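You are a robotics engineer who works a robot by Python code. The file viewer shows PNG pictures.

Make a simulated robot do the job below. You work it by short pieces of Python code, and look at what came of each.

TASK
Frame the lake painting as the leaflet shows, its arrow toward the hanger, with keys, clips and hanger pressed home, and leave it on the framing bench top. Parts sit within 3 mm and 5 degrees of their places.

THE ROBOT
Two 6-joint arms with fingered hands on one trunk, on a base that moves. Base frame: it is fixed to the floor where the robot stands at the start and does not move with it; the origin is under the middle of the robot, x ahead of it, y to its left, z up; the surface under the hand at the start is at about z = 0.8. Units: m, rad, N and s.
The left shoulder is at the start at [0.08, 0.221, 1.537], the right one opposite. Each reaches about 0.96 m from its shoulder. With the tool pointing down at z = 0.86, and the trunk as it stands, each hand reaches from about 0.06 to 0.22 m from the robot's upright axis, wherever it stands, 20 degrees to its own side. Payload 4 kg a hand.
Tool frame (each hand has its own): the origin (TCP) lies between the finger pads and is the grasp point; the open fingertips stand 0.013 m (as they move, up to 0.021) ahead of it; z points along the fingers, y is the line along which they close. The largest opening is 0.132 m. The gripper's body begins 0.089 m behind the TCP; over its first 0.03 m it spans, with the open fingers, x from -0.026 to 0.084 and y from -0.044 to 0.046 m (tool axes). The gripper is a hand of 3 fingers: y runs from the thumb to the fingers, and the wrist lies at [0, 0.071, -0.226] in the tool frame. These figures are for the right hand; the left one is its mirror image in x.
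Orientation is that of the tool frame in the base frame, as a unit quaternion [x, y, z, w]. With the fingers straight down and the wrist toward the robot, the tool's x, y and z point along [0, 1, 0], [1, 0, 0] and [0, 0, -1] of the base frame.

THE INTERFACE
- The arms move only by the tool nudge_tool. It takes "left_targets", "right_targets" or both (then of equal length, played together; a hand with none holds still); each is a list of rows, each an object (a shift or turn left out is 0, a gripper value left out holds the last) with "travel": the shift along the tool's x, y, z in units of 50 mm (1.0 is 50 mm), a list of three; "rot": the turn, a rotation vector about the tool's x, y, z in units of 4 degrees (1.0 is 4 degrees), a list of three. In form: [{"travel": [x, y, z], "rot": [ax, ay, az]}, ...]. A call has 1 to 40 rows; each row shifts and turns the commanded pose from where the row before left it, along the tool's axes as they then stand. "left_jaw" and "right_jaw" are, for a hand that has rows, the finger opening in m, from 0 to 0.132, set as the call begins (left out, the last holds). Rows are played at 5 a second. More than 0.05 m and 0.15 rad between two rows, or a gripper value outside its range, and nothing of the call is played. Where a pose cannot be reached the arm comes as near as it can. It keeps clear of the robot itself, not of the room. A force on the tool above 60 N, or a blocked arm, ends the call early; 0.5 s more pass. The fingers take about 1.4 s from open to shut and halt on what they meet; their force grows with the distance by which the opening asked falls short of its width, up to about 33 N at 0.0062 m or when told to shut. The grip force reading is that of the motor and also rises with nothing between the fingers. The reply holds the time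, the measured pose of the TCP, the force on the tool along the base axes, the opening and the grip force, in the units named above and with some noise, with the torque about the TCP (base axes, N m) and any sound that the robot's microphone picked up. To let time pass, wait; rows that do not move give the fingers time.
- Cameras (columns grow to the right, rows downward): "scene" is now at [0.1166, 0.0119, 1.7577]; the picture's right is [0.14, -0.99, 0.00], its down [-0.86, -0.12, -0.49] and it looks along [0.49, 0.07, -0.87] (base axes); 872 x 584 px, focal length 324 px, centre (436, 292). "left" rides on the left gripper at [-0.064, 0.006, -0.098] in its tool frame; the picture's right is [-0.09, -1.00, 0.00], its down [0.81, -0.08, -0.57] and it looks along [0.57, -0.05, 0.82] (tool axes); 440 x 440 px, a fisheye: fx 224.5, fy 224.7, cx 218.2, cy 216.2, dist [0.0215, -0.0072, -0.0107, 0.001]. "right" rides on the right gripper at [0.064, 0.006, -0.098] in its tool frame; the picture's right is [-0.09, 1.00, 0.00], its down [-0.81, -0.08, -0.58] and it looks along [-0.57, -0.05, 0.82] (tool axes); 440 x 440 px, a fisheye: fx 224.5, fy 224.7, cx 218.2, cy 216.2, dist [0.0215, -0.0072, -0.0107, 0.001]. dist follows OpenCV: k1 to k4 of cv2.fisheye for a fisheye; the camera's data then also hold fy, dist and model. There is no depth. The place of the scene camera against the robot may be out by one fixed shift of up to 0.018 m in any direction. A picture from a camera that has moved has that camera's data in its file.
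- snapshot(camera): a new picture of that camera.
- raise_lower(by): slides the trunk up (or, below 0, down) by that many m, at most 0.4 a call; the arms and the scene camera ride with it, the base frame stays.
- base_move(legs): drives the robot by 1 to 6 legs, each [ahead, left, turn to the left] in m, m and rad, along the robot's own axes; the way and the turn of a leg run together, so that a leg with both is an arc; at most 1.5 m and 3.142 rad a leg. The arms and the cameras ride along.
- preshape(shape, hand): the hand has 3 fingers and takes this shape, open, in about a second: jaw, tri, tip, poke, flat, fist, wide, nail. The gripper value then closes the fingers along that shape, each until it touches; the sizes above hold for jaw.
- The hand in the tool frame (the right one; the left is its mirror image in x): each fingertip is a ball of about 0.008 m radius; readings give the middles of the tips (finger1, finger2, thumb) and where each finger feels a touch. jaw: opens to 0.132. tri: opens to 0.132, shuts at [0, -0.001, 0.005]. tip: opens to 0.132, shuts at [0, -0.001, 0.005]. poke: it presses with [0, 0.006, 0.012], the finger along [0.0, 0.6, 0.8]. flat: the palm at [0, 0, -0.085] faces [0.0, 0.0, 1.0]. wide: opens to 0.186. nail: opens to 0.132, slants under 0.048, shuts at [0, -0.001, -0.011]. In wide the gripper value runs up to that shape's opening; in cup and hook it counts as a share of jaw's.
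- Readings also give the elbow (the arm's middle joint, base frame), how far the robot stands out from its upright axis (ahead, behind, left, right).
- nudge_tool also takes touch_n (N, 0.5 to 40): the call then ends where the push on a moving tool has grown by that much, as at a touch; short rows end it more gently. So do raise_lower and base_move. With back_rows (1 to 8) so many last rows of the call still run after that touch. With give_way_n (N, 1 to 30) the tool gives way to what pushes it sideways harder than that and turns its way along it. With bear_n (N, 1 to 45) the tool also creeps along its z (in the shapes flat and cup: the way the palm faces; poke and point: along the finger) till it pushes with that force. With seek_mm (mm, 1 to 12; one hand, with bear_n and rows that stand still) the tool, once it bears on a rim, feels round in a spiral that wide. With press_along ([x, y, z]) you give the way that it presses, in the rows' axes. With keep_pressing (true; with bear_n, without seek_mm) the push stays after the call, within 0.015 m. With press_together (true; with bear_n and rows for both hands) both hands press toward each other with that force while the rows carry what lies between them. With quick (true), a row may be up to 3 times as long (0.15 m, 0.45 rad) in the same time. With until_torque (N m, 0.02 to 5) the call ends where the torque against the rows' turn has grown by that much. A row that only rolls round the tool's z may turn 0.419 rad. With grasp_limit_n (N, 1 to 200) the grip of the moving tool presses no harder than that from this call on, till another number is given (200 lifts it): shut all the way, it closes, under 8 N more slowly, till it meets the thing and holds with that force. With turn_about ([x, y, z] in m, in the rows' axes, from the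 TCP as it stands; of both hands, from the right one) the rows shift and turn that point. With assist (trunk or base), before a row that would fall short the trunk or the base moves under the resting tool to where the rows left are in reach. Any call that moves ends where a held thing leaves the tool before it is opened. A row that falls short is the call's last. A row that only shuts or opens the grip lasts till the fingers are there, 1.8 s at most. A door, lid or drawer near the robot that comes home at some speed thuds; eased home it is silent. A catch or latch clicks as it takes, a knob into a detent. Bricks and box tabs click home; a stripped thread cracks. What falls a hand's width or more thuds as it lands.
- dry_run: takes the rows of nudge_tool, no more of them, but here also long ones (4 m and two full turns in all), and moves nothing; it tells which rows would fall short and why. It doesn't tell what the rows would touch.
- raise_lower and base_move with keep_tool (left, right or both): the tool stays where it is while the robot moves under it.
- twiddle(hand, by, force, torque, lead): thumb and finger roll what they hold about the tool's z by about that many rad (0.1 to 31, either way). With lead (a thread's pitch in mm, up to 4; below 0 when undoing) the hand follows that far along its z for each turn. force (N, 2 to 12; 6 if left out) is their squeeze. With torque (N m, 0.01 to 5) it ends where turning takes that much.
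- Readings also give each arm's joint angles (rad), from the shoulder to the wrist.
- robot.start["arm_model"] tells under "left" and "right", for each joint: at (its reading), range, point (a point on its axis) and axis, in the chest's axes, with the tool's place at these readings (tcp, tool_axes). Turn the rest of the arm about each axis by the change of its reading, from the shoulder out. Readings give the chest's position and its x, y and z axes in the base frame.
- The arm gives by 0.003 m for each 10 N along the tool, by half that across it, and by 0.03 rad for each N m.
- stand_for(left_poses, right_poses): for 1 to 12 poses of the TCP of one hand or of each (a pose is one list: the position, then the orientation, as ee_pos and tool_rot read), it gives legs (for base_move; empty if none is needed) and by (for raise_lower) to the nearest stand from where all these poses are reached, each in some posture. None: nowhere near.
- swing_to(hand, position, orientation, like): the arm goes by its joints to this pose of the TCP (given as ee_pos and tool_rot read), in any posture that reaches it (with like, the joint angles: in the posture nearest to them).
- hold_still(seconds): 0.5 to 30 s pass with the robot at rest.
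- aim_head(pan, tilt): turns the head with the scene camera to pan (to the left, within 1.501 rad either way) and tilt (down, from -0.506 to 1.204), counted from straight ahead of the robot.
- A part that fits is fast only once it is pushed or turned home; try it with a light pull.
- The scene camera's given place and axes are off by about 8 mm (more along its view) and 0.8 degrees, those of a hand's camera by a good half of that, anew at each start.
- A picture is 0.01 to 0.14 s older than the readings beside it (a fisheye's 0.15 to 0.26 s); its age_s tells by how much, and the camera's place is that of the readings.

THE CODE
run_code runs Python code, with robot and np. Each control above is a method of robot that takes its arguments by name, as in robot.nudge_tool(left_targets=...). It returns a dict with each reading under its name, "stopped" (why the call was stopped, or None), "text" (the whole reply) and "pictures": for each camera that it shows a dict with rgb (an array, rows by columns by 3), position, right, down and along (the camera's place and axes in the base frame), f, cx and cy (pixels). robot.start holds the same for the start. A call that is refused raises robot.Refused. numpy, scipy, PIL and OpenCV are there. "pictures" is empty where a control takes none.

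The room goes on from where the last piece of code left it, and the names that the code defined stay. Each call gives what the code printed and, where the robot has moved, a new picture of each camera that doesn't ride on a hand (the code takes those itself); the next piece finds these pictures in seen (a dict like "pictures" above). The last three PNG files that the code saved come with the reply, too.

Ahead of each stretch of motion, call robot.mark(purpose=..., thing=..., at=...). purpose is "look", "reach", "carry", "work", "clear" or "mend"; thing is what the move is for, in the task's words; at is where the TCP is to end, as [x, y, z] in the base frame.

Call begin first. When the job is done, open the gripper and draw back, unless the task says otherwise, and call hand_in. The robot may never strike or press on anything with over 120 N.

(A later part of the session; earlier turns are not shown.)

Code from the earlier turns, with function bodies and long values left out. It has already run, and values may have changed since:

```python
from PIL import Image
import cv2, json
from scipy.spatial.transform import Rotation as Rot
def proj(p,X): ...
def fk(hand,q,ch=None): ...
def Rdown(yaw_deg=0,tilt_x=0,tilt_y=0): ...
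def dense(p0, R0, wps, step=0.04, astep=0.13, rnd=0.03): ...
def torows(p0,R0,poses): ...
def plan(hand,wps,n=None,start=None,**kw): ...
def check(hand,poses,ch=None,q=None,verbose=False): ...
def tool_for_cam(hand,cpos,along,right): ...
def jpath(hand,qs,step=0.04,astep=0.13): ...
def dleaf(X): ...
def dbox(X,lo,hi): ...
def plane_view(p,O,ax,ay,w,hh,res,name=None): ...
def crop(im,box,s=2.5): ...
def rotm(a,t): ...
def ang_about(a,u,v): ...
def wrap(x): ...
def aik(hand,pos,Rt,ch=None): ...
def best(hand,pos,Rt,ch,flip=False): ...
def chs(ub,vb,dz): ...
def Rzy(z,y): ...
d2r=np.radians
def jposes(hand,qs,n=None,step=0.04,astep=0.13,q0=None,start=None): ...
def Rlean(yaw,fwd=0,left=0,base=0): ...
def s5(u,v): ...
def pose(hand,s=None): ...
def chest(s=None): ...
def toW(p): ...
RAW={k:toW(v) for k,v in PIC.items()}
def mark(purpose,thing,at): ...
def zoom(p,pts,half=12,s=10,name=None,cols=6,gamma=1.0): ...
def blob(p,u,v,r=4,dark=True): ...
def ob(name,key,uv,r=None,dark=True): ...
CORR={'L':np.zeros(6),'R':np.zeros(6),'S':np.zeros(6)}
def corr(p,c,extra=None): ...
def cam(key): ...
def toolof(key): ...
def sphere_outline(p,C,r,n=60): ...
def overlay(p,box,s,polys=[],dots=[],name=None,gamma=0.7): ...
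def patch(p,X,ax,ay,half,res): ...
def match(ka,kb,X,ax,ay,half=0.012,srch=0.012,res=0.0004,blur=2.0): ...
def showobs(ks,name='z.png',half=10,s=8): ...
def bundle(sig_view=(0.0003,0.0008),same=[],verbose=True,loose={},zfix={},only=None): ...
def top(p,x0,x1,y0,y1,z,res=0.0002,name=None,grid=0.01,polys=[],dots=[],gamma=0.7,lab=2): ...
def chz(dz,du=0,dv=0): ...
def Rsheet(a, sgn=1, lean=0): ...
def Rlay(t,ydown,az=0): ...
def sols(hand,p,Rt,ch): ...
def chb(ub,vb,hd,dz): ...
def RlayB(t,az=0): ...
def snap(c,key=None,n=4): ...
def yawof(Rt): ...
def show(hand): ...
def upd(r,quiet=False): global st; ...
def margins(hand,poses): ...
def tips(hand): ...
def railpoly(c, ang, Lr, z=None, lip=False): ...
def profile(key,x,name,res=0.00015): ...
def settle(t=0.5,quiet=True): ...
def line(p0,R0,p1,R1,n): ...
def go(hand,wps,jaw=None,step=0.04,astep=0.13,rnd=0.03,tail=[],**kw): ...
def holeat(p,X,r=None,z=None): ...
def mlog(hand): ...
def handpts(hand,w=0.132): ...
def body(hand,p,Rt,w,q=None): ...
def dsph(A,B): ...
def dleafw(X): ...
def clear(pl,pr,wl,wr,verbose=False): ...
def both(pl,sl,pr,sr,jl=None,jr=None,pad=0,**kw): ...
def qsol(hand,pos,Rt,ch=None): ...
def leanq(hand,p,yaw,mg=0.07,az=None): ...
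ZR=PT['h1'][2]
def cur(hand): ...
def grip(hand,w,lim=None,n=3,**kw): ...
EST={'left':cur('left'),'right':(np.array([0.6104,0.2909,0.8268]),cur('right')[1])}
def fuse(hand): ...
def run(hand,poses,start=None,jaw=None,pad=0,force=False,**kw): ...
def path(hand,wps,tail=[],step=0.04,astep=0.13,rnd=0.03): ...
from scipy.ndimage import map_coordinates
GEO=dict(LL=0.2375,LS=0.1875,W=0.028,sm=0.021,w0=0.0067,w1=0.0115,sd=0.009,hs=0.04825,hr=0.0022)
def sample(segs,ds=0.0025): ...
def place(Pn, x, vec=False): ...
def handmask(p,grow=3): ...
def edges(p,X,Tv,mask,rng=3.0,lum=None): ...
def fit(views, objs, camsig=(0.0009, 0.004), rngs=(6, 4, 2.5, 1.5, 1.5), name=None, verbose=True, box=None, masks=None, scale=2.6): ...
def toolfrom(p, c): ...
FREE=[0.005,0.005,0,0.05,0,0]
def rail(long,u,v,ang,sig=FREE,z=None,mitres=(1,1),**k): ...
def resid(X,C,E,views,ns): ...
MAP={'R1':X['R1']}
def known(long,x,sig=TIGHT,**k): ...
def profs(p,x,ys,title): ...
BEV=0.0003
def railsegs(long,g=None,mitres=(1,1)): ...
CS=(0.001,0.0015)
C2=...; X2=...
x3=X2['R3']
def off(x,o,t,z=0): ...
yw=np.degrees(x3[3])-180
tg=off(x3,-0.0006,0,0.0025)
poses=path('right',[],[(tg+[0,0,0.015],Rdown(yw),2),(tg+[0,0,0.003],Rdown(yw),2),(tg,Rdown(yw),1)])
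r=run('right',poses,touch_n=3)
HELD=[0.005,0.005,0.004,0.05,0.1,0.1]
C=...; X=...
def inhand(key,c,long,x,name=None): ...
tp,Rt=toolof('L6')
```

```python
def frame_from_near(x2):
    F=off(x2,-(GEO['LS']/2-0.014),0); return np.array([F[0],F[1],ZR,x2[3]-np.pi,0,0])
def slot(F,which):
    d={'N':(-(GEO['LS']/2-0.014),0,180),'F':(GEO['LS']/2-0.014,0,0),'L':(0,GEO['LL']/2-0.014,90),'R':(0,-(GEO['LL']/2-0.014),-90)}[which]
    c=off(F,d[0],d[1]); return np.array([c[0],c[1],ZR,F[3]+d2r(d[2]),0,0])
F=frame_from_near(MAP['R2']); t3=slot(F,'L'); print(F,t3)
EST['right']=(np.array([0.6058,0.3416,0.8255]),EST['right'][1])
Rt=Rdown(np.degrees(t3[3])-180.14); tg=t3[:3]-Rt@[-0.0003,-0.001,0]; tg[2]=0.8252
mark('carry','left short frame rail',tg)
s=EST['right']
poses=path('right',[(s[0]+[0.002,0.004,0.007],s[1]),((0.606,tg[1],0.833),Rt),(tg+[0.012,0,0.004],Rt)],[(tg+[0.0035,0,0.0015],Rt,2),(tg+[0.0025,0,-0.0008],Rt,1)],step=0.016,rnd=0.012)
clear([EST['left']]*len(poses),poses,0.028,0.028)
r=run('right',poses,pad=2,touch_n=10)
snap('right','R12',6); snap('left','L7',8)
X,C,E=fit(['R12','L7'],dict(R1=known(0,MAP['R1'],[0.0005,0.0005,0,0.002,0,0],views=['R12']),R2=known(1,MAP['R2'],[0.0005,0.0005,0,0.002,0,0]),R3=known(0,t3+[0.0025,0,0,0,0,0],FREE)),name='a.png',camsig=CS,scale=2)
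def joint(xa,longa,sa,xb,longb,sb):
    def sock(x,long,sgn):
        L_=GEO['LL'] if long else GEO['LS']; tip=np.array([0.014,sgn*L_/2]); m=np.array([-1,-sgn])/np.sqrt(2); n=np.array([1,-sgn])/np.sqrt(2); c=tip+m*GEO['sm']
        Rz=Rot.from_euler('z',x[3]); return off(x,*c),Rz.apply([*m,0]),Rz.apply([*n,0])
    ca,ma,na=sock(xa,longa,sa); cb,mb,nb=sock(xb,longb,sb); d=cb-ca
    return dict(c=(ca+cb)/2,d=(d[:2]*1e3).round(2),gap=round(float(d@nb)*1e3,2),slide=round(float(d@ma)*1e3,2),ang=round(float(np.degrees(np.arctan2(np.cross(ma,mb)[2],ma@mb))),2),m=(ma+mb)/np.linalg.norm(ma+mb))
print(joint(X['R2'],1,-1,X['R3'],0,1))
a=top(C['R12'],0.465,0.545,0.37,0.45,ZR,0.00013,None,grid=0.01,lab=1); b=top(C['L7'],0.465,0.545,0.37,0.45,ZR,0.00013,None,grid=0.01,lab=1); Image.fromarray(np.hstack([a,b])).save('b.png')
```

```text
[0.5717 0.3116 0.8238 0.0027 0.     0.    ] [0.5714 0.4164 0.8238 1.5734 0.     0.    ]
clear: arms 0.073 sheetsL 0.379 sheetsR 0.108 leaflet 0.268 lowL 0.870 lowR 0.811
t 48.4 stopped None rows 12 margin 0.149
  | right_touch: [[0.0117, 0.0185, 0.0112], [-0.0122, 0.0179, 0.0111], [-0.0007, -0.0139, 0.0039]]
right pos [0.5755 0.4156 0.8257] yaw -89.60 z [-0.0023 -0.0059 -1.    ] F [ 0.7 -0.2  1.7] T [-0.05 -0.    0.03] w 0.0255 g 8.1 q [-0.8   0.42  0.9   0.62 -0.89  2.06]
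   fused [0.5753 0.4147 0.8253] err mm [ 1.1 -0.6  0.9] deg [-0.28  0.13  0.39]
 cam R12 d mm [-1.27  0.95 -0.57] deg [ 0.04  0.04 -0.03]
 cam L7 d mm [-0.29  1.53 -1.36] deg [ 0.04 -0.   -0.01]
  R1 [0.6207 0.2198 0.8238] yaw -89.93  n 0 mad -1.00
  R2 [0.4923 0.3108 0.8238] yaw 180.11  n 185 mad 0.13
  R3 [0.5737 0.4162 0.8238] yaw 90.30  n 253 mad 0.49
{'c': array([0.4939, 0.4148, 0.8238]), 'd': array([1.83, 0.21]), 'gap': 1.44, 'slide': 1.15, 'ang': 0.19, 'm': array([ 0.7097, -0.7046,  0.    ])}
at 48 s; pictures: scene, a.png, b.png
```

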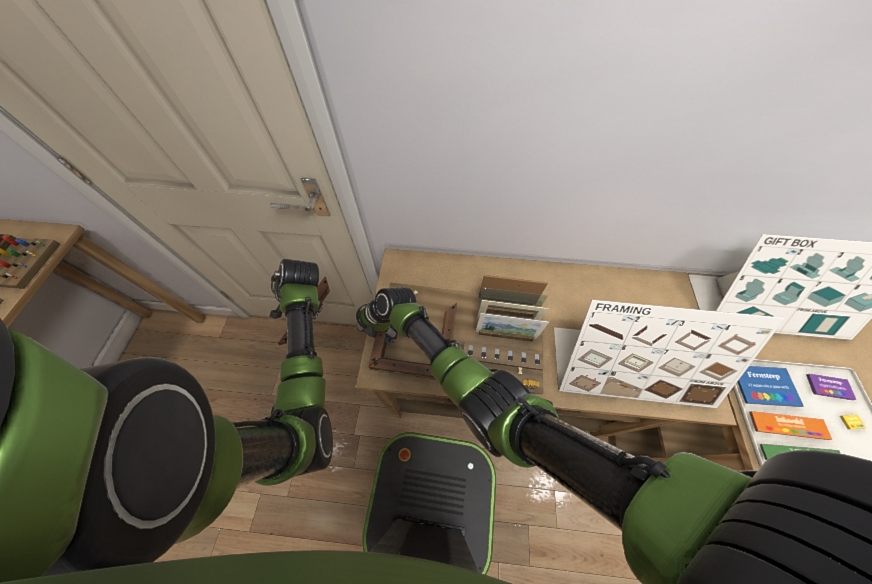

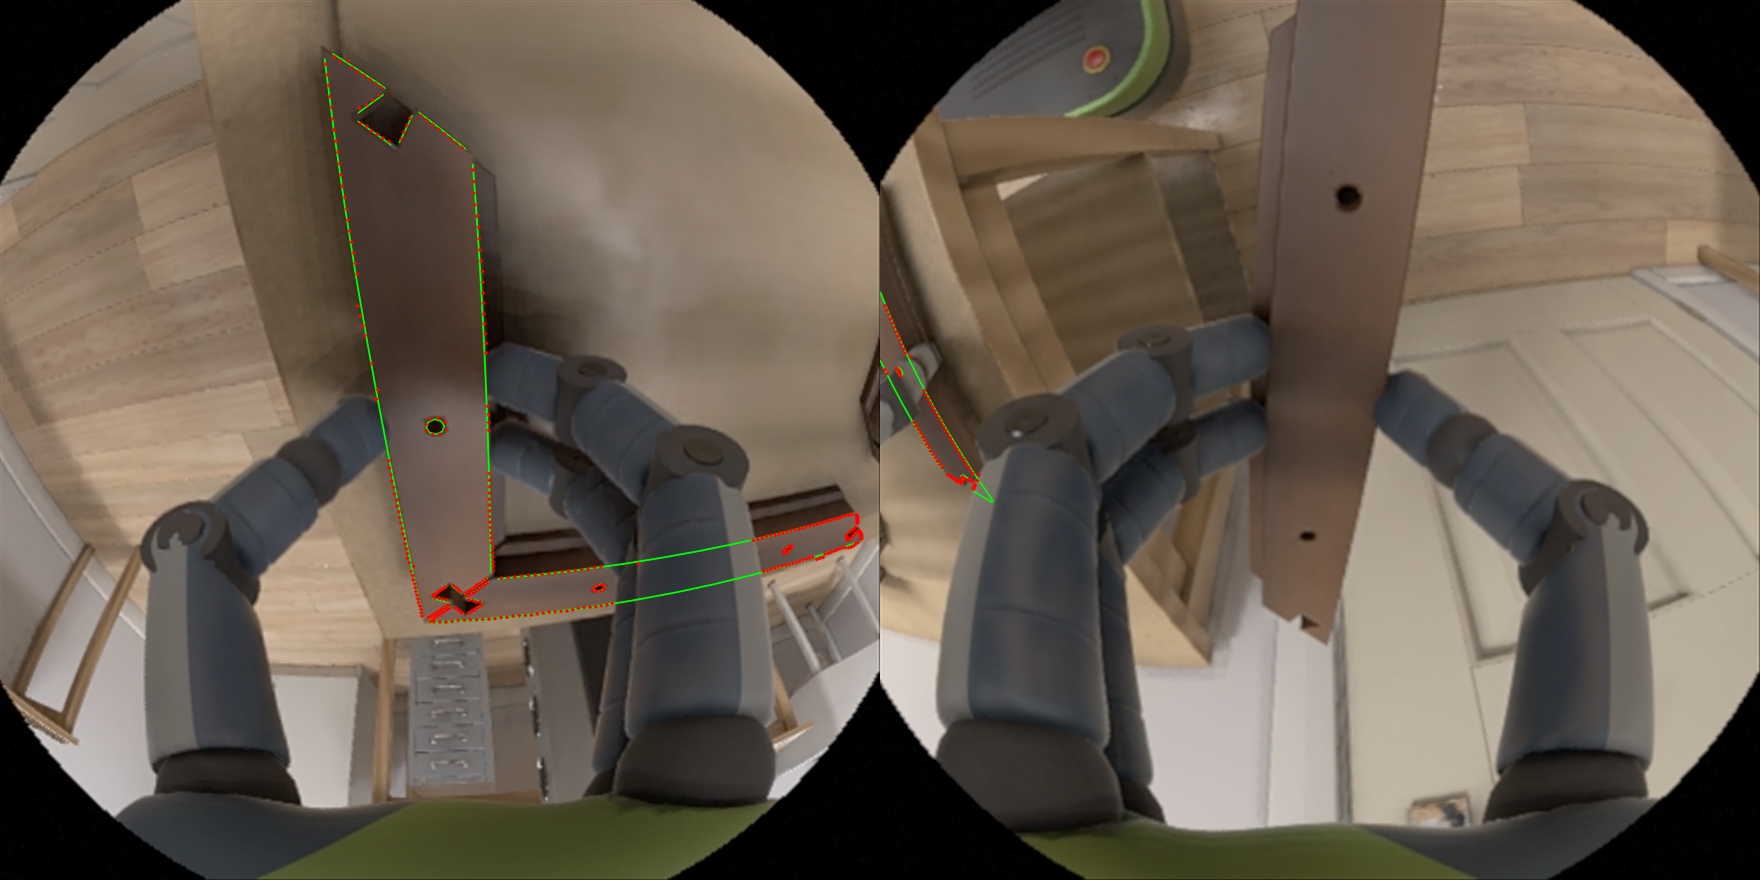

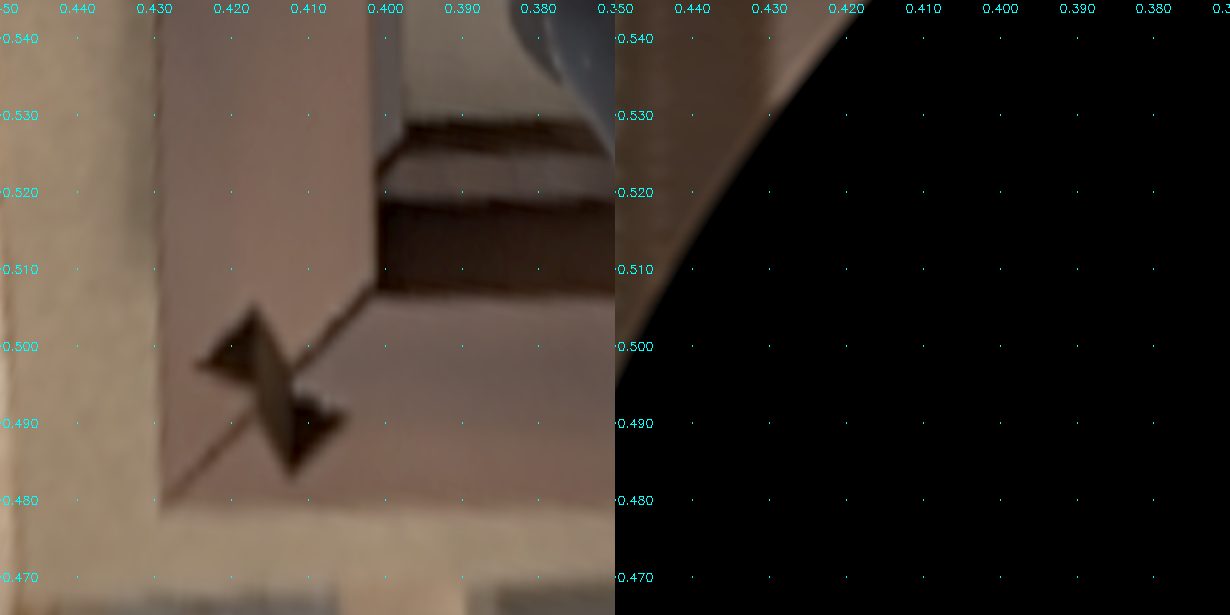

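```python
def nudge(hand,d,dyaw=0,n=2,pad=2,about=None,**kw):
    p,Rt=EST[hand]; Rz=Rot.from_euler('z',dyaw,degrees=True).as_matrix(); c=p if about is None else np.array([about[0],about[1],p[2]])
    return run(hand,line(p,Rt,c+Rz@(p-c)+np.array(d)*1e-3,Rz@Rt,n),pad=pad,**kw)
def near(segs,sgn,long,reach=0.06):
    L_=GEO['LL'] if long else GEO['LS']; out=[]
    for k,a,b in segs:
        a=np.array(a,float); b=np.array(b,float)
        if k in('outer','inner'):
            lim=sgn*(L_/2-reach); a,b=(np.array([a[0],lim]),b) if sgn>0 else (a,np.array([a[0],lim])); out.append((k,a,b))
        elif sgn*a[1]>L_/2-reach and k!='mitre': out.append((k,a,b))
    return out
def localjoint(p,xa,la,sa,xb,lb,sb,name=None,reach=0.055):
    key='Rloc'; RAW[key]=p; sv=CORR['R'].copy(); CORR['R']=np.zeros(6)
    try:
        ob_={}
        for n,x,l,s in(('a',xa,la,sa),('b',xb,lb,sb)):
            # turn about the socket, so that the angle prior does not move it
            L_=GEO['LL'] if l else GEO['LS']; o=np.array([0,s*(L_/2-0.015)])
            segs=[(k,a-o,b-o) for k,a,b in near(railsegs(l),s,l,reach)]
            ob_[n]=dict(segs=segs,x=np.r_[off(x,*o),x[3:]],sig=[0.002,0.002,0,0.002,0,0])
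        X,C,E=fit([key],ob_,camsig=(1e-6,1e-6),rngs=(2.5,1.8,1.3,1.3),verbose=False)
    finally: CORR['R']=sv
    out=[]
    for n,l,s in(('a',la,sa),('b',lb,sb)):
        L_=GEO['LL'] if l else GEO['LS']; out.append(np.r_[off(X[n],0,-s*(L_/2-0.015)),X[n][3:]])
    J=joint(out[0],la,sa,out[1],lb,sb); c=J['c']; polys=[]
    for n in 'ab': polys+=[place(np.array([np.r_[a,0],np.r_[b,0]]),X[n]) for k,a,b in ob_[n]['segs']]
    J['im']=np.hstack([top(p,c[0]-0.022,c[0]+0.022,c[1]-0.022,c[1]+0.022,ZR,0.00009,None,grid=0.005,lab=2,polys=pp) for pp in([],polys)])
    print('local joint: centre',c[:2].round(5),'d',J['d'],'gap',J['gap'],'slide',J['slide'],'ang',J['ang'],'npts',[len(e[2]) for e in E])
    if name: Image.fromarray(J['im']).save(name)
    return J
J=localjoint(C['R12'],X['R2'],1,-1,X['R3'],0,1)
mark('work','left short frame rail',EST['right'][0]+[-0.0023,0,0])
nudge('right',(-2.3,-0.2,0.4),-0.17,n=3)
snap('right','R13',8)
X,C,E=fit(['R13'],dict(R2=known(1,MAP['R2'],[0.0005,0.0005,0,0.004,0,0],mitres=(0,1)),R3=known(0,t3,FREE,mitres=(1,0))),camsig=CS)
J=localjoint(C['R13'],X['R2'],1,-1,X['R3'],0,1,'a.png')
```

```text
local joint: centre [0.4942 0.4148] d [2.04 0.04] gap 1.46 slide 1.41 ang 0.18 npts [45, 45]
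t 49.5 stopped None rows 5 margin 0.189
  | right_touch: [[0.0103, 0.0175, 0.0108], [-0.0118, 0.0182, 0.0109], [0.0008, -0.014, 0.0042]]
right pos [0.5742 0.4146 0.8259] yaw -90.06 z [-0.0039  0.0022 -1.    ] F [ 1.  -0.   1.2] T [-0.02 -0.03 -0.03] w 0.0255 g 8.2 q [-0.8   0.41  0.92  0.62 -0.89  2.08]
   fused [0.5734 0.4148 0.8255] err mm [ 0.9 -0.   0.2] deg [ 0.37  0.02 -0.28]
 cam R13 d mm [-1.57 -0.14 -1.17] deg [ 0.01  0.09 -0.  ]
  R2 [0.4924 0.3114 0.8238] yaw 180.06  n 169 mad 0.15
  R3 [0.5713 0.4163 0.8238] yaw 89.83  n 151 mad 0.36
local joint: centre [0.4929 0.4154] d [-0.39  0.29] gap -0.08 slide -0.48 ang -0.2 npts [45, 45]
at 50 s; pictures: scene, a.png
```

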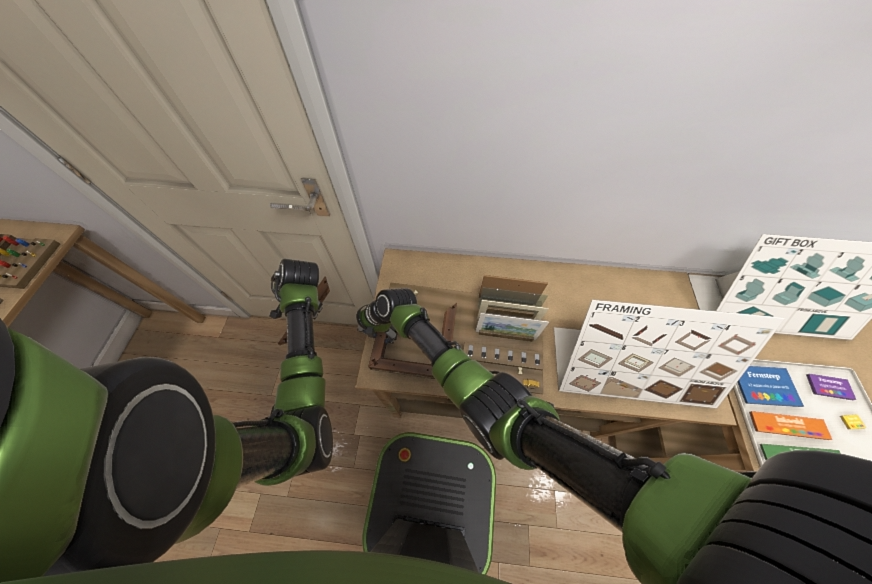

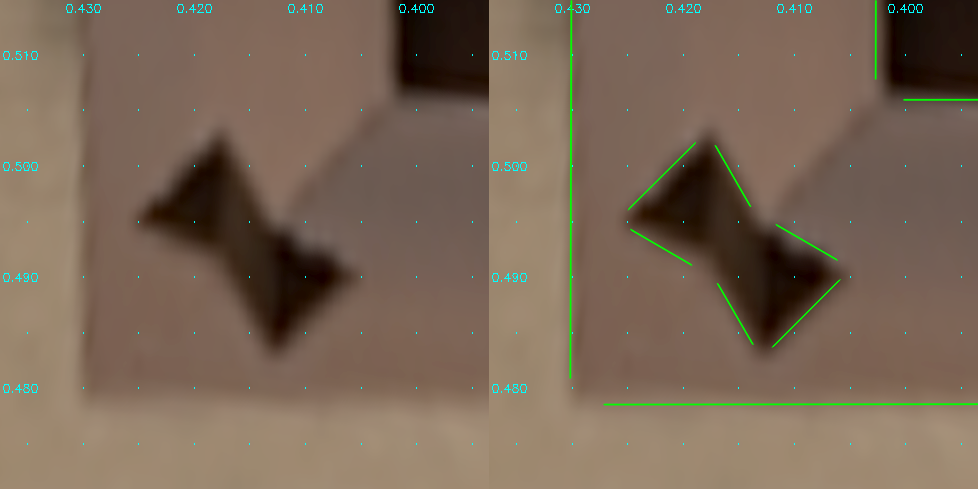

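```python
mark('clear','left short frame rail',EST['right'][0]+[0,0,0.03])
grip('right',0.034,n=2)
snap('right','R14',8)
X,C,E=fit(['R14'],dict(R2=known(1,X['R2'],[0.0005,0.0005,0,0.004,0,0],mitres=(0,1)),R3=known(0,X['R3'],FREE,mitres=(1,0))),camsig=CS,name='b.png')
J=localjoint(C['R14'],X['R2'],1,-1,X['R3'],0,1,'a.png')
```

```text
t 50.7 stopped None
  | left_touch: [[-0.0112, 0.0163, 0.0114], [0.0108, 0.0179, 0.0111], [-0.0001, -0.0151, 0.0041]]
right pos [0.5742 0.4146 0.8258] yaw -90.06 z [-0.0039  0.0022 -1.    ] F [ 0.1 -0.5  0.9] T [-0.01  0.06 -0.04] w 0.0336 g 0.0 q [-0.8   0.41  0.92  0.62 -0.89  2.07]
   tips [[0.0118, 0.0247, 0.006], [-0.0115, 0.0244, 0.0049], [-0.0001, -0.0264, 0.0045]]
 cam R14 d mm [-1.02 -0.18 -0.82] deg [ 0.08  0.06 -0.02]
  R2 [0.4926 0.3115 0.8238] yaw 180.13  n 168 mad 0.12
  R3 [0.5719 0.4165 0.8238] yaw 90.09  n 169 mad 0.37
local joint: centre [0.4935 0.4154] d [ 0.53 -0.07] gap 0.33 slide 0.42 ang -0.02 npts [45, 45]
at 51 s; pictures: scene, b.png, a.png
```

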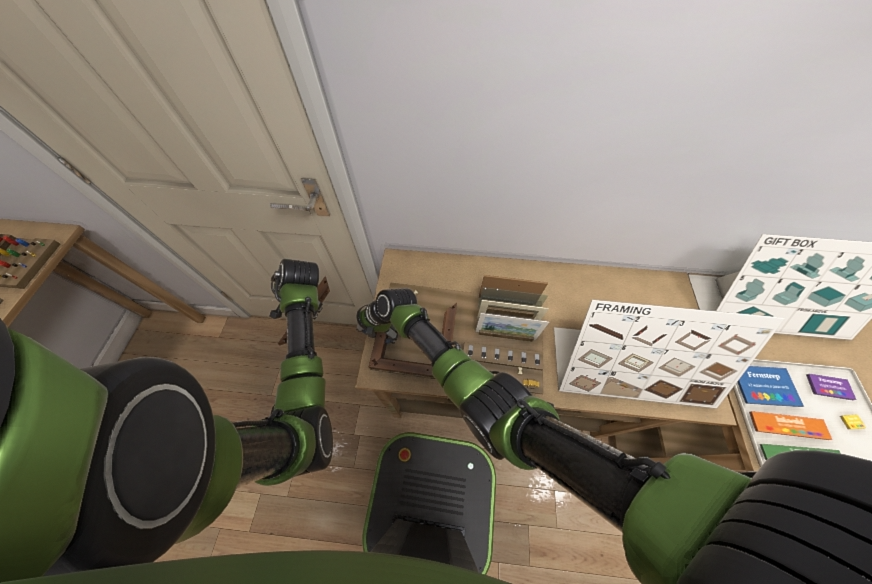

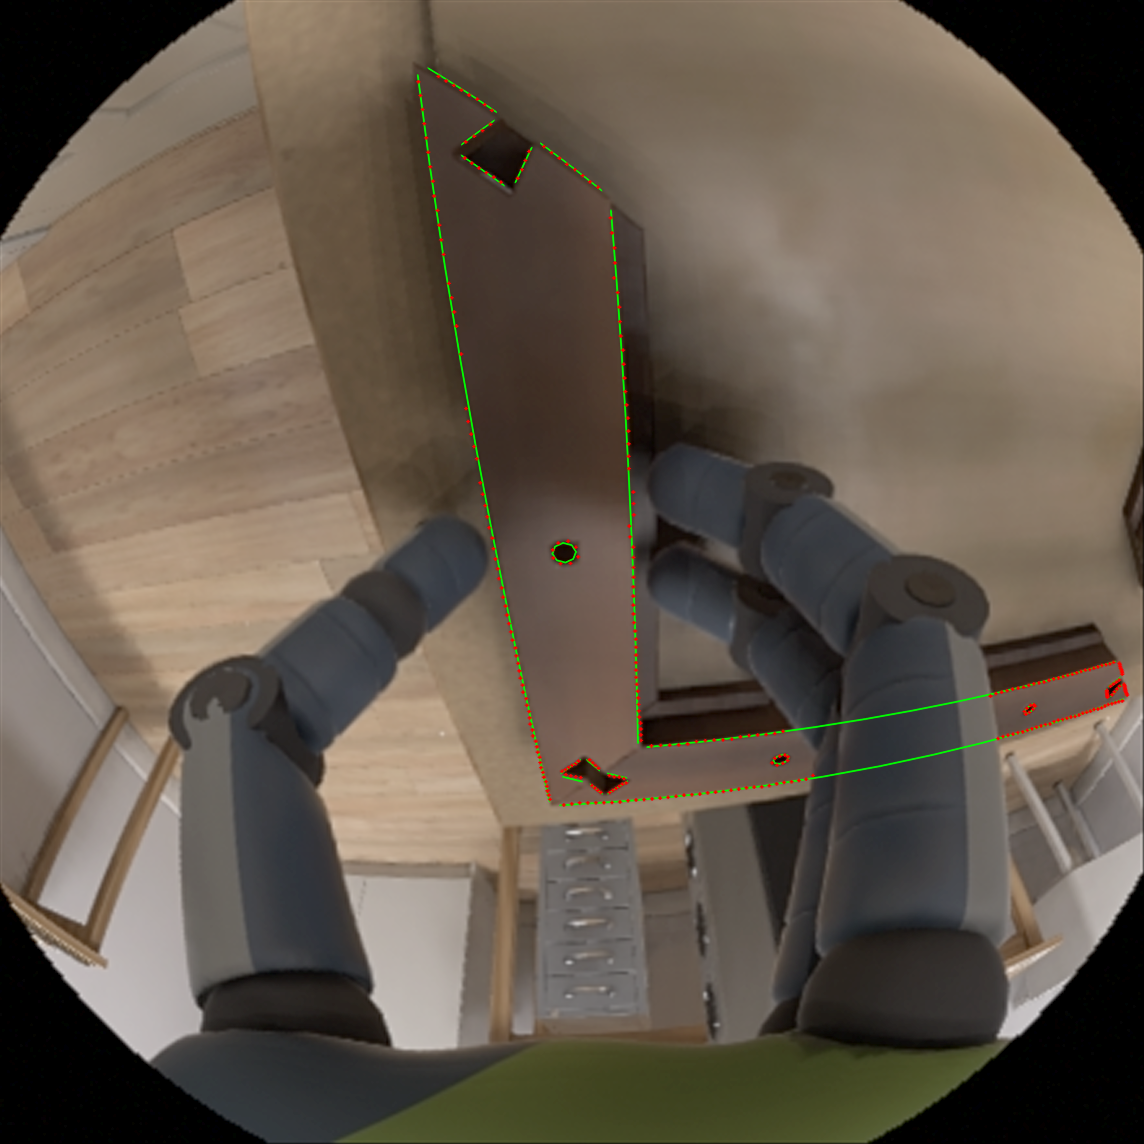

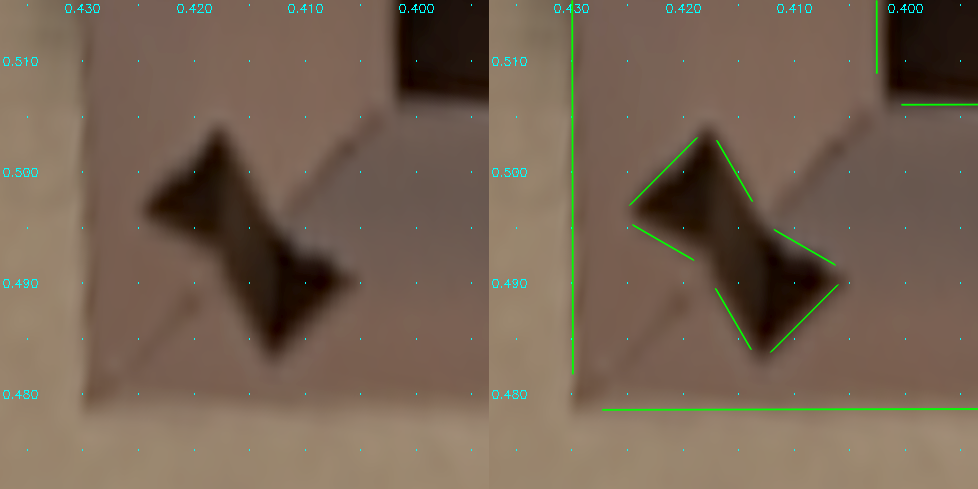

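```python
MAP['R2']=X['R2']; MAP['R3']=X['R3']; tp,Rt=toolfrom(C['R14'],'R'); print(tp,EST['right'][0]); EST['right']=(tp,EST['right'][1])
tgh=off(MAP['R1'],0.0008,0,0.026)
mark('reach','right short frame rail',tgh)
s=EST['right']
poses=path('right',[(s[0]+[0,0,0.032],s[1]),((0.612,0.24,0.86),Rdown(-90)),(tgh,Rdown(-90))],rnd=0.008,step=0.022)
clear([EST['left']]*len(poses),poses,0.028,0.034)
r=run('right',poses,pad=2)
snap('right','R15',8)
X,C,E=fit(['R15'],dict(R1=known(0,MAP['R1'],[0.001,0.001,0,0.004,0,0]),R2=known(1,MAP['R2'],[0.0004,0.0004,0,0.002,0,0],mitres=(0,1)),R3=known(0,MAP['R3'],[0.0004,0.0004,0,0.002,0,0],mitres=(1,0))),camsig=CS,name='a.png',rngs=(9,6,4,2.5,1.5,1.5))
tp,Rt=toolfrom(C['R15'],'R'); print(tp,yawof(Rt),EST['right'][0])
```

```text
[0.5715 0.415  0.8243] [0.5725 0.4148 0.8253]
clear: arms 0.071 sheetsL 0.379 sheetsR 0.015 leaflet 0.172 lowL 0.870 lowR 0.833
t 53.7 stopped None rows 13 margin 0.272
right pos [0.6227 0.2195 0.8515] yaw -90.06 z [-0.0002 -0.004  -1.    ] F [ 0.1 -0.8  1.1] T [-0.02  0.    0.  ] w 0.0336 g 0.0 q [-0.39  0.16  1.35  0.67 -1.27  1.84]
   fused [0.622  0.2188 0.8505] err mm [ 1.3 -0.3  0.7] deg [-0.23  0.04 -0.08]
 cam R15 d mm [-0.49  0.91  1.72] deg [ 0.21  0.15 -0.04]
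  R1 [0.6207 0.22   0.8238] yaw -89.77  n 192 mad 0.37
  R2 [0.4927 0.3119 0.8238] yaw 180.13  n 141 mad 0.12
  R3 [0.5719 0.4159 0.8238] yaw 90.15  n 137 mad 0.17
[0.6206 0.2194 0.8515] -90.13329055559869 [0.6216 0.2188 0.8503]
at 54 s; pictures: scene, a.png
```

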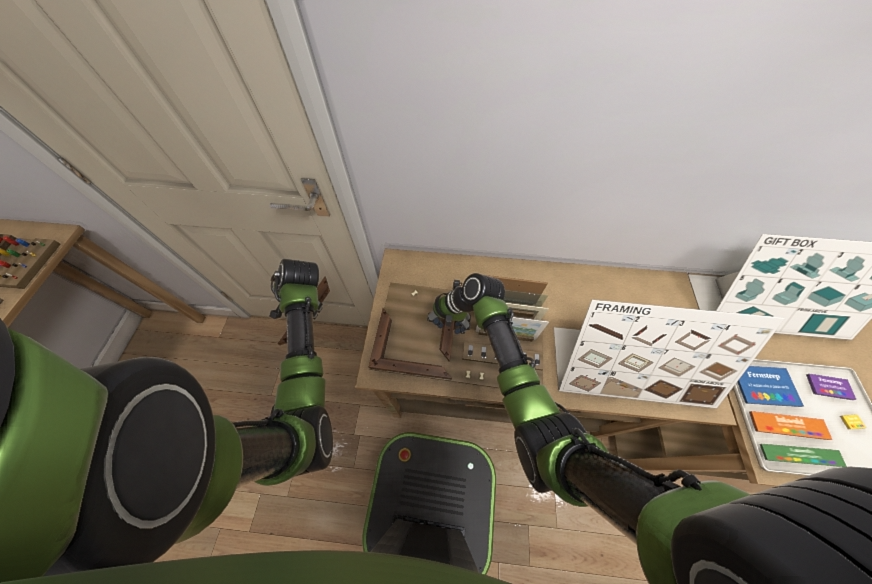

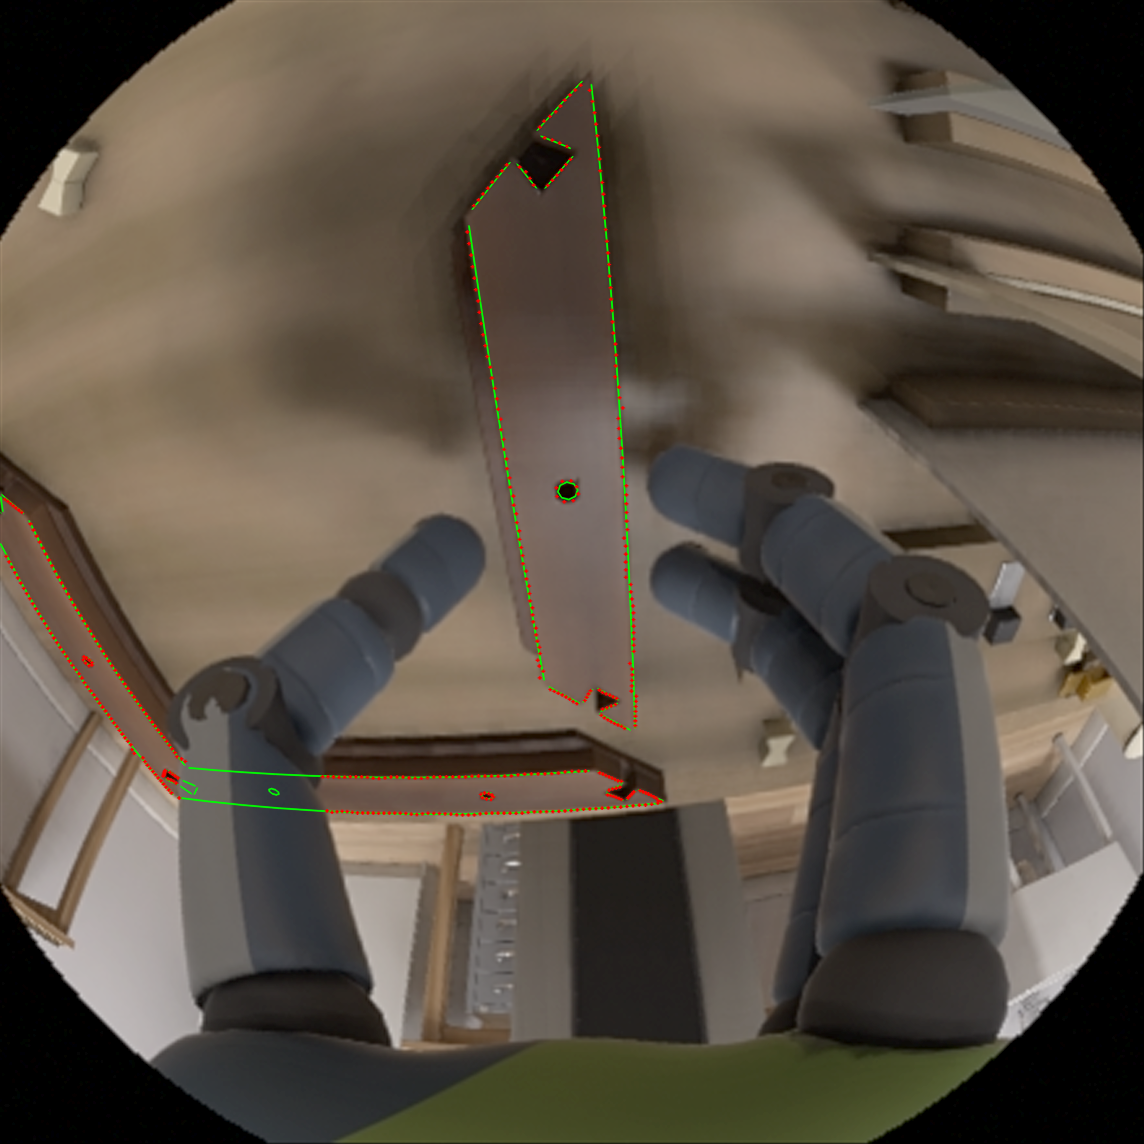

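```python
EST['right']=(tp*0.7+0.3*EST['right'][0],EST['right'][1]); x1=X['R1']; MAP['R2']=X['R2']; MAP['R3']=X['R3']
tg=np.array([x1[0],x1[1]-0.001,0.8264]); Rt=Rdown(-90)
poses=path('right',[],[(tg+[0,0,0.003],Rt,3),(tg,Rt,1)])
r=run('right',poses,touch_n=3)
assert not r['stopped']
grip('right',0.015,8)
snap('right','R16',6)
KN=lambda: dict(R2=known(1,MAP['R2'],[0.0004,0.0004,0,0.002,0,0],mitres=(0,0)),R3=known(0,MAP['R3'],[0.0004,0.0004,0,0.002,0,0],mitres=(1,0)))
X,C,E=fit(['R16'],dict(R1=known(0,x1,FREE),**KN()),camsig=CS)
tp,Rt=toolfrom(C['R16'],'R'); print(tp,yawof(Rt),EST['right'][0]); hp=Rt.T@(X['R1'][:3]-tp); rel=np.degrees(X['R1'][3])-yawof(Rt); print(hp,rel)
```

```text
t 55.2 stopped None rows 4 margin 0.459
right pos [0.6234 0.2193 0.8282] yaw -90.06 z [ 0.0043  0.0058 -1.    ] F [ 0.   0.2 -0.1] T [-0.01  0.01 -0.03] w 0.0336 g 0.0 q [-0.39  0.17  1.26  0.69 -1.21  1.78]
   fused [0.6224 0.2186 0.8278] err mm [ 1.7 -0.4  1.4] deg [ 0.27 -0.2  -0.1 ]
t 56.6 stopped None
  | left_touch: [[-0.0117, 0.0181, 0.012], [0.0108, 0.0189, 0.0114], [-0.0001, -0.0152, 0.0038]]
  | right_touch: [[0.0114, 0.0134, 0.0046], [-0.013, 0.0138, 0.0054], [0.0003, -0.0138, 0.0038]]
right pos [0.6234 0.2194 0.8283] yaw -90.06 z [ 0.0043  0.0058 -1.    ] F [ 0.7 -0.4  0.3] T [0.   0.02 0.  ] w 0.0246 g 8.3 q [-0.39  0.17  1.26  0.69 -1.21  1.78]
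   tips [[0.0123, 0.0199, 0.0051], [-0.0117, 0.0204, 0.005], [-0.0002, -0.0207, 0.0036]]
 cam R16 d mm [-0.93  1.04 -1.54] deg [0.21 0.1  0.02]
  R1 [0.6206 0.2205 0.8238] yaw -89.63  n 172 mad 0.53
  R2 [0.4927 0.312  0.8238] yaw 180.14  n 138 mad 0.22
  R3 [0.5721 0.4157 0.8238] yaw 90.13  n 115 mad 0.12
[0.6202 0.2193 0.8262] -90.14851471565478 [0.6209 0.2189 0.8266]
[ 0.0003 -0.0012  0.0024] 0.5148942121967508
at 57 s; pictures: scene
```

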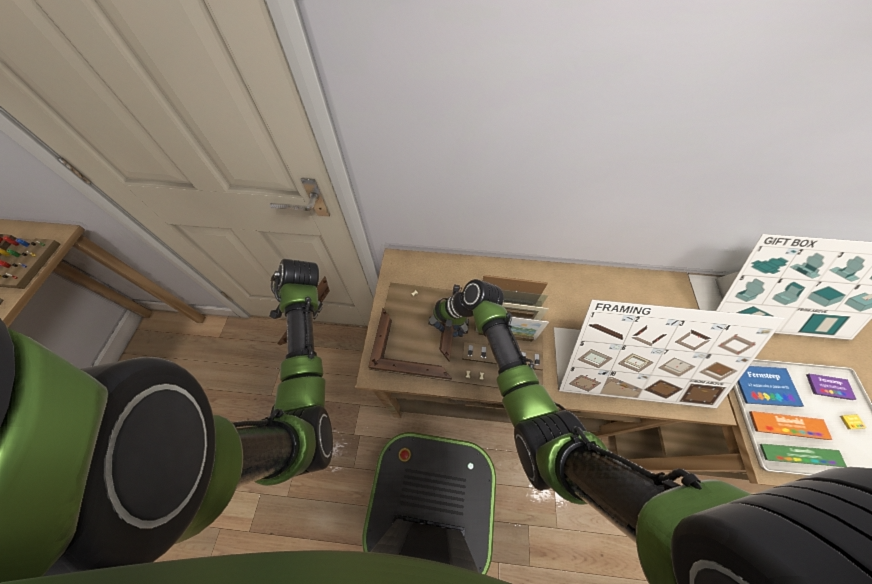

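```python
EST['right']=(tp*0.6+0.4*EST['right'][0],EST['right'][1])
F=frame_from_near(MAP['R2']); t1=slot(F,'R'); print(t1)
Rt=Rdown(np.degrees(t1[3])-0.35); tg=t1[:3]-Rt@np.r_[hp[:2],0]; tg[2]=0.8262
mark('carry','right short frame rail',tg)
s=EST['right']
poses=path('right',[(s[0]+[-0.003,-0.002,0.006],s[1]),(tg+[0.022,0,0.005],Rt)],[(tg+[0.004,0,0.0015],Rt,2),(tg+[0.0025,0,-0.0005],Rt,1)],step=0.012,rnd=0.01)
r=run('right',poses,pad=2,touch_n=10)
snap('right','R17',8)
X,C,E=fit(['R17'],dict(R1=known(0,t1+[0.0025,0,0,0,0,0],FREE),**KN()),camsig=CS,name='b.png')
J=localjoint(C['R17'],X['R2'],1,1,X['R1'],0,-1,'a.png')
```

```text
[ 0.5727  0.2073  0.8238 -1.5685  0.      0.    ]
t 59.4 stopped None rows 8 margin 0.509
  | right_touch: [[0.0113, 0.0138, 0.0051], [-0.0118, 0.0146, 0.0055], [-0.0004, -0.0136, 0.0042]]
right pos [0.5764 0.205  0.8289] yaw -90.06 z [ 0.0058 -0.0043 -1.    ] F [-0.1  0.1 -0.1] T [-0.01 -0.02  0.01] w 0.0246 g 8.1 q [-0.41  0.04  1.42  0.67 -1.22  1.82]
   fused [0.5768 0.2047 0.8273] err mm [ 1.9 -1.5  1.6] deg [-0.23 -0.33  0.1 ]
 cam R17 d mm [-1.4   1.47  0.45] deg [ 0.18  0.12 -0.03]
  R1 [0.5759 0.2073 0.8238] yaw -89.59  n 173 mad 0.52
  R2 [0.4927 0.3118 0.8238] yaw 180.24  n 160 mad 0.15
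  R3 [0.5722 0.4158 0.8238] yaw 90.15  n 59 mad 0.13
local joint: centre [0.4956 0.2078] d [ 3.27 -0.78] gap 2.88 slide 1.75 ang 0.19 npts [45, 43]
at 59 s; pictures: scene, b.png, a.png
```

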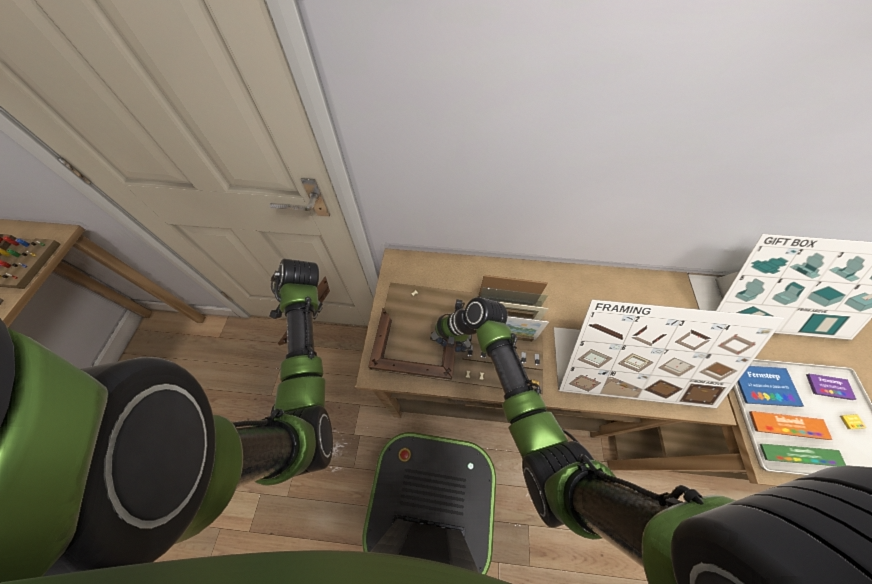

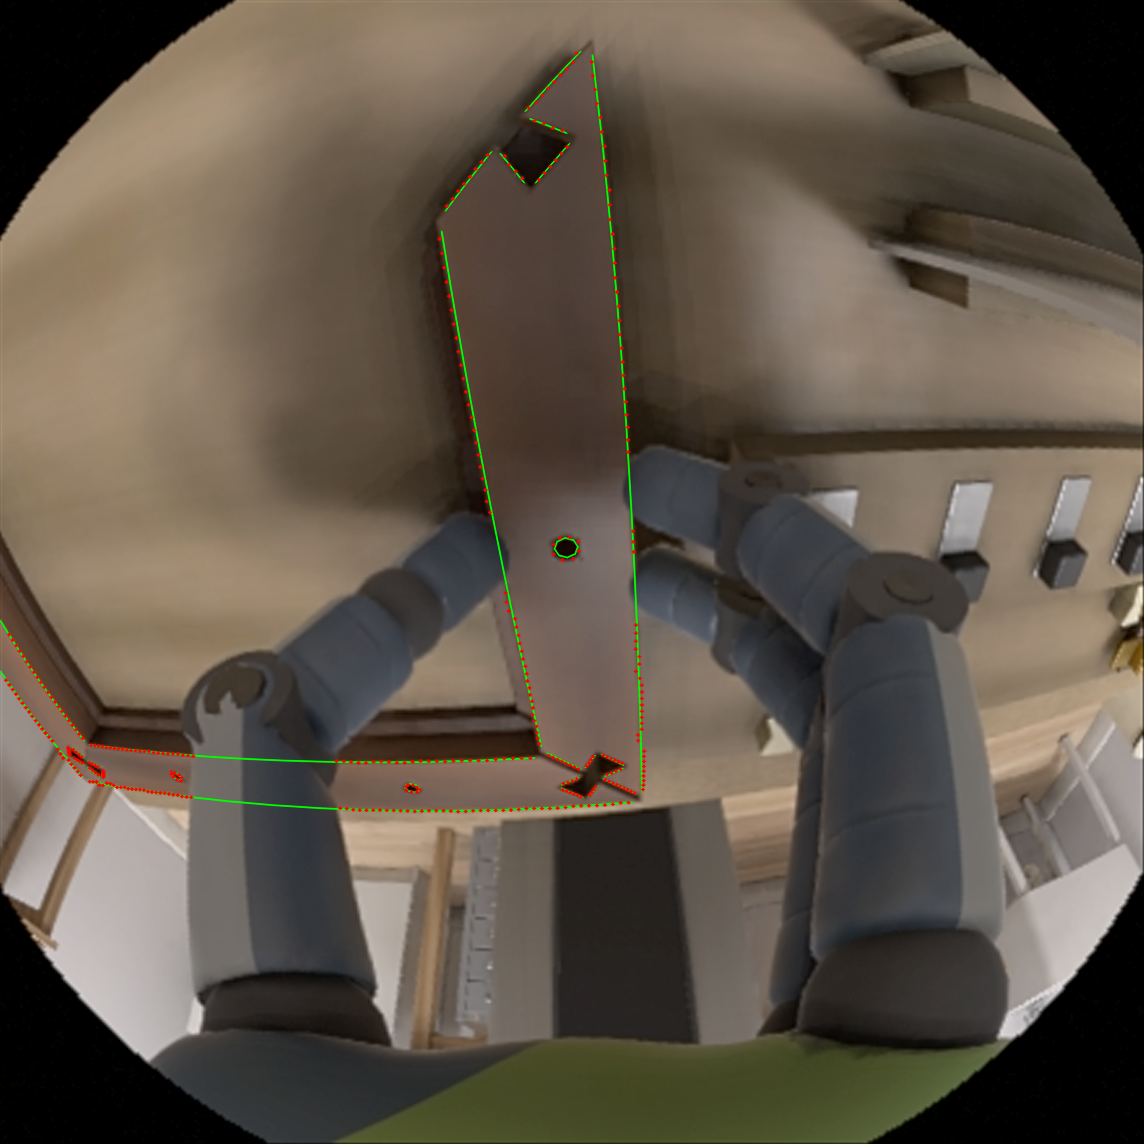

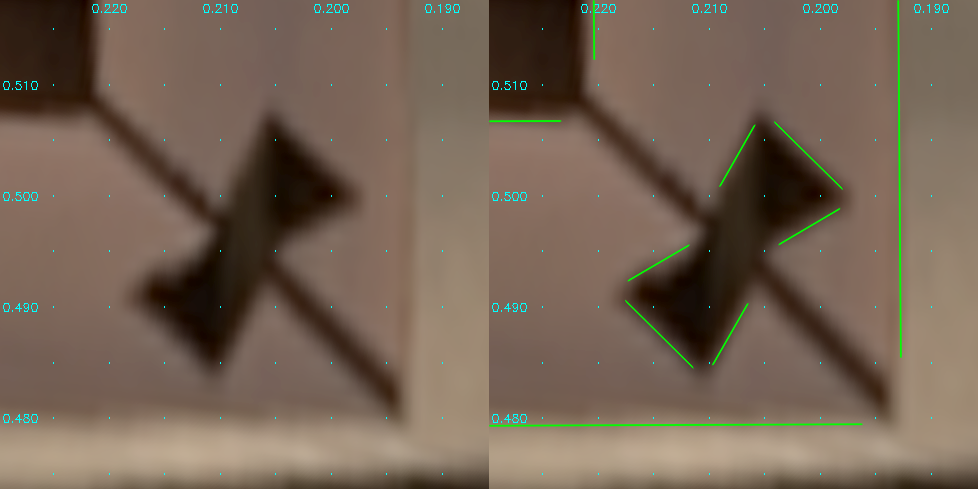

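```python
mark('work','right short frame rail',EST['right'][0]+[-0.0037,0.0004,0])
nudge('right',(-3.7,0.45,-0.6),-0.15,n=4)
snap('right','R18',8)
KN2=dict(R2=known(1,MAP['R2'],[0.0005,0.0005,0,0.004,0,0],mitres=(0,0)),R3=known(0,MAP['R3'],[0.0003,0.0003,0,0.001,0,0],mitres=(1,0)))
X,C,E=fit(['R18'],dict(R1=known(0,t1,FREE,mitres=(0,1)),**KN2),camsig=CS)
J=localjoint(C['R18'],X['R2'],1,1,X['R1'],0,-1,'a.png')
```

```text
t 60.7 stopped None rows 6 margin 0.624
  | right_touch: [[0.0111, 0.0133, 0.0047], [-0.0121, 0.0136, 0.0051], [0.0, -0.0139, 0.0046]]
right pos [0.5737 0.2067 0.8273] yaw -90.06 z [ 0.0058 -0.0043 -1.    ] F [ 1.3 -0.3  0.7] T [-0.05 -0.05  0.  ] w 0.0246 g 7.9 q [-0.42  0.03  1.43  0.67 -1.22  1.83]
   fused [0.5733 0.2063 0.8271] err mm [1.5 0.1 1.5] deg [-0.04 -0.04  0.16]
 cam R18 d mm [-0.48  0.41 -0.82] deg [0.19 0.07 0.01]
  R1 [0.5727 0.2077 0.8238] yaw -89.40  n 154 mad 0.47
  R2 [0.4925 0.312  0.8238] yaw 180.24  n 162 mad 0.15
  R3 [0.572  0.4159 0.8238] yaw 90.15  n 57 mad 0.11
local joint: centre [0.4938 0.2079] d [ 0.05 -0.51] gap 0.39 slide -0.33 ang 0.4 npts [45, 43]
at 61 s; pictures: scene, a.png
```

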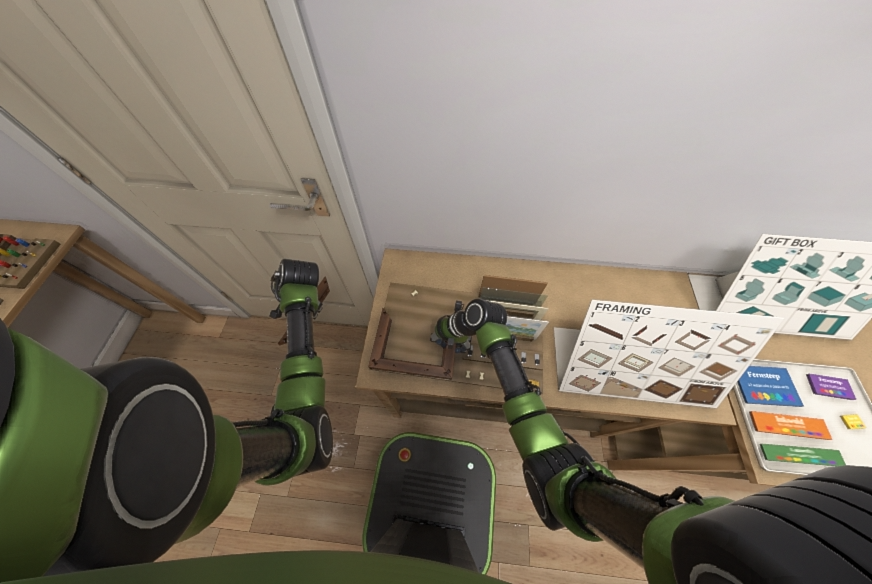

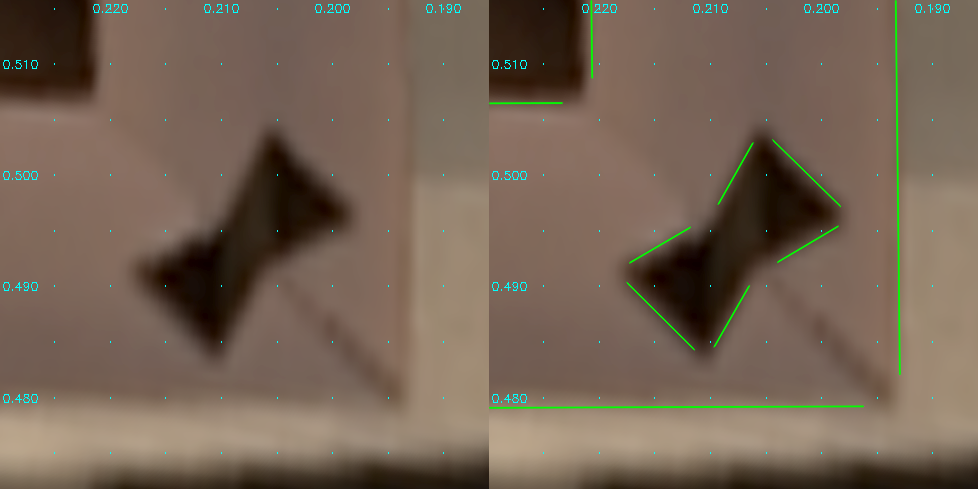

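```python
def ends(p,x,long,name,hw=0.022):
    L_=GEO['LL'] if long else GEO['LS']; ims=[]; polys=[place(np.array([np.r_[a,0],np.r_[b,0]]),x) for k,a,b in railsegs(long)]
    for t in(-L_/2+0.016,0,L_/2-0.016):
        c=off(x,0,t); ims.append(np.vstack([top(p,c[0]-hw,c[0]+hw,c[1]-hw,c[1]+hw,ZR,0.0001,None,grid=0.005,lab=2,polys=pp,gamma=0.55) for pp in([],polys)]))
    m=min(i.shape[0] for i in ims); Image.fromarray(np.hstack([i[:m] for i in ims])).save(name)
ends(C['R18'],X['R1'],0,'a.png')
Xo,Co,_=fit(['R14'],dict(R2=known(1,MAP['R2'],[0.0005,0.0005,0,0.004,0,0],mitres=(0,1)),R3=known(0,MAP['R3'],FREE,mitres=(1,0))),camsig=CS)
ends(Co['R14'],Xo['R3'],0,'b.png')
```

```text
cam R14 d mm [-0.75  0.17 -0.81] deg [ 0.09  0.06 -0.02]
  R2 [0.4929 0.3119 0.8238] yaw 180.15  n 168 mad 0.13
  R3 [0.5722 0.4169 0.8238] yaw 90.09  n 169 mad 0.37
at 61 s; pictures: a.png, b.png
```

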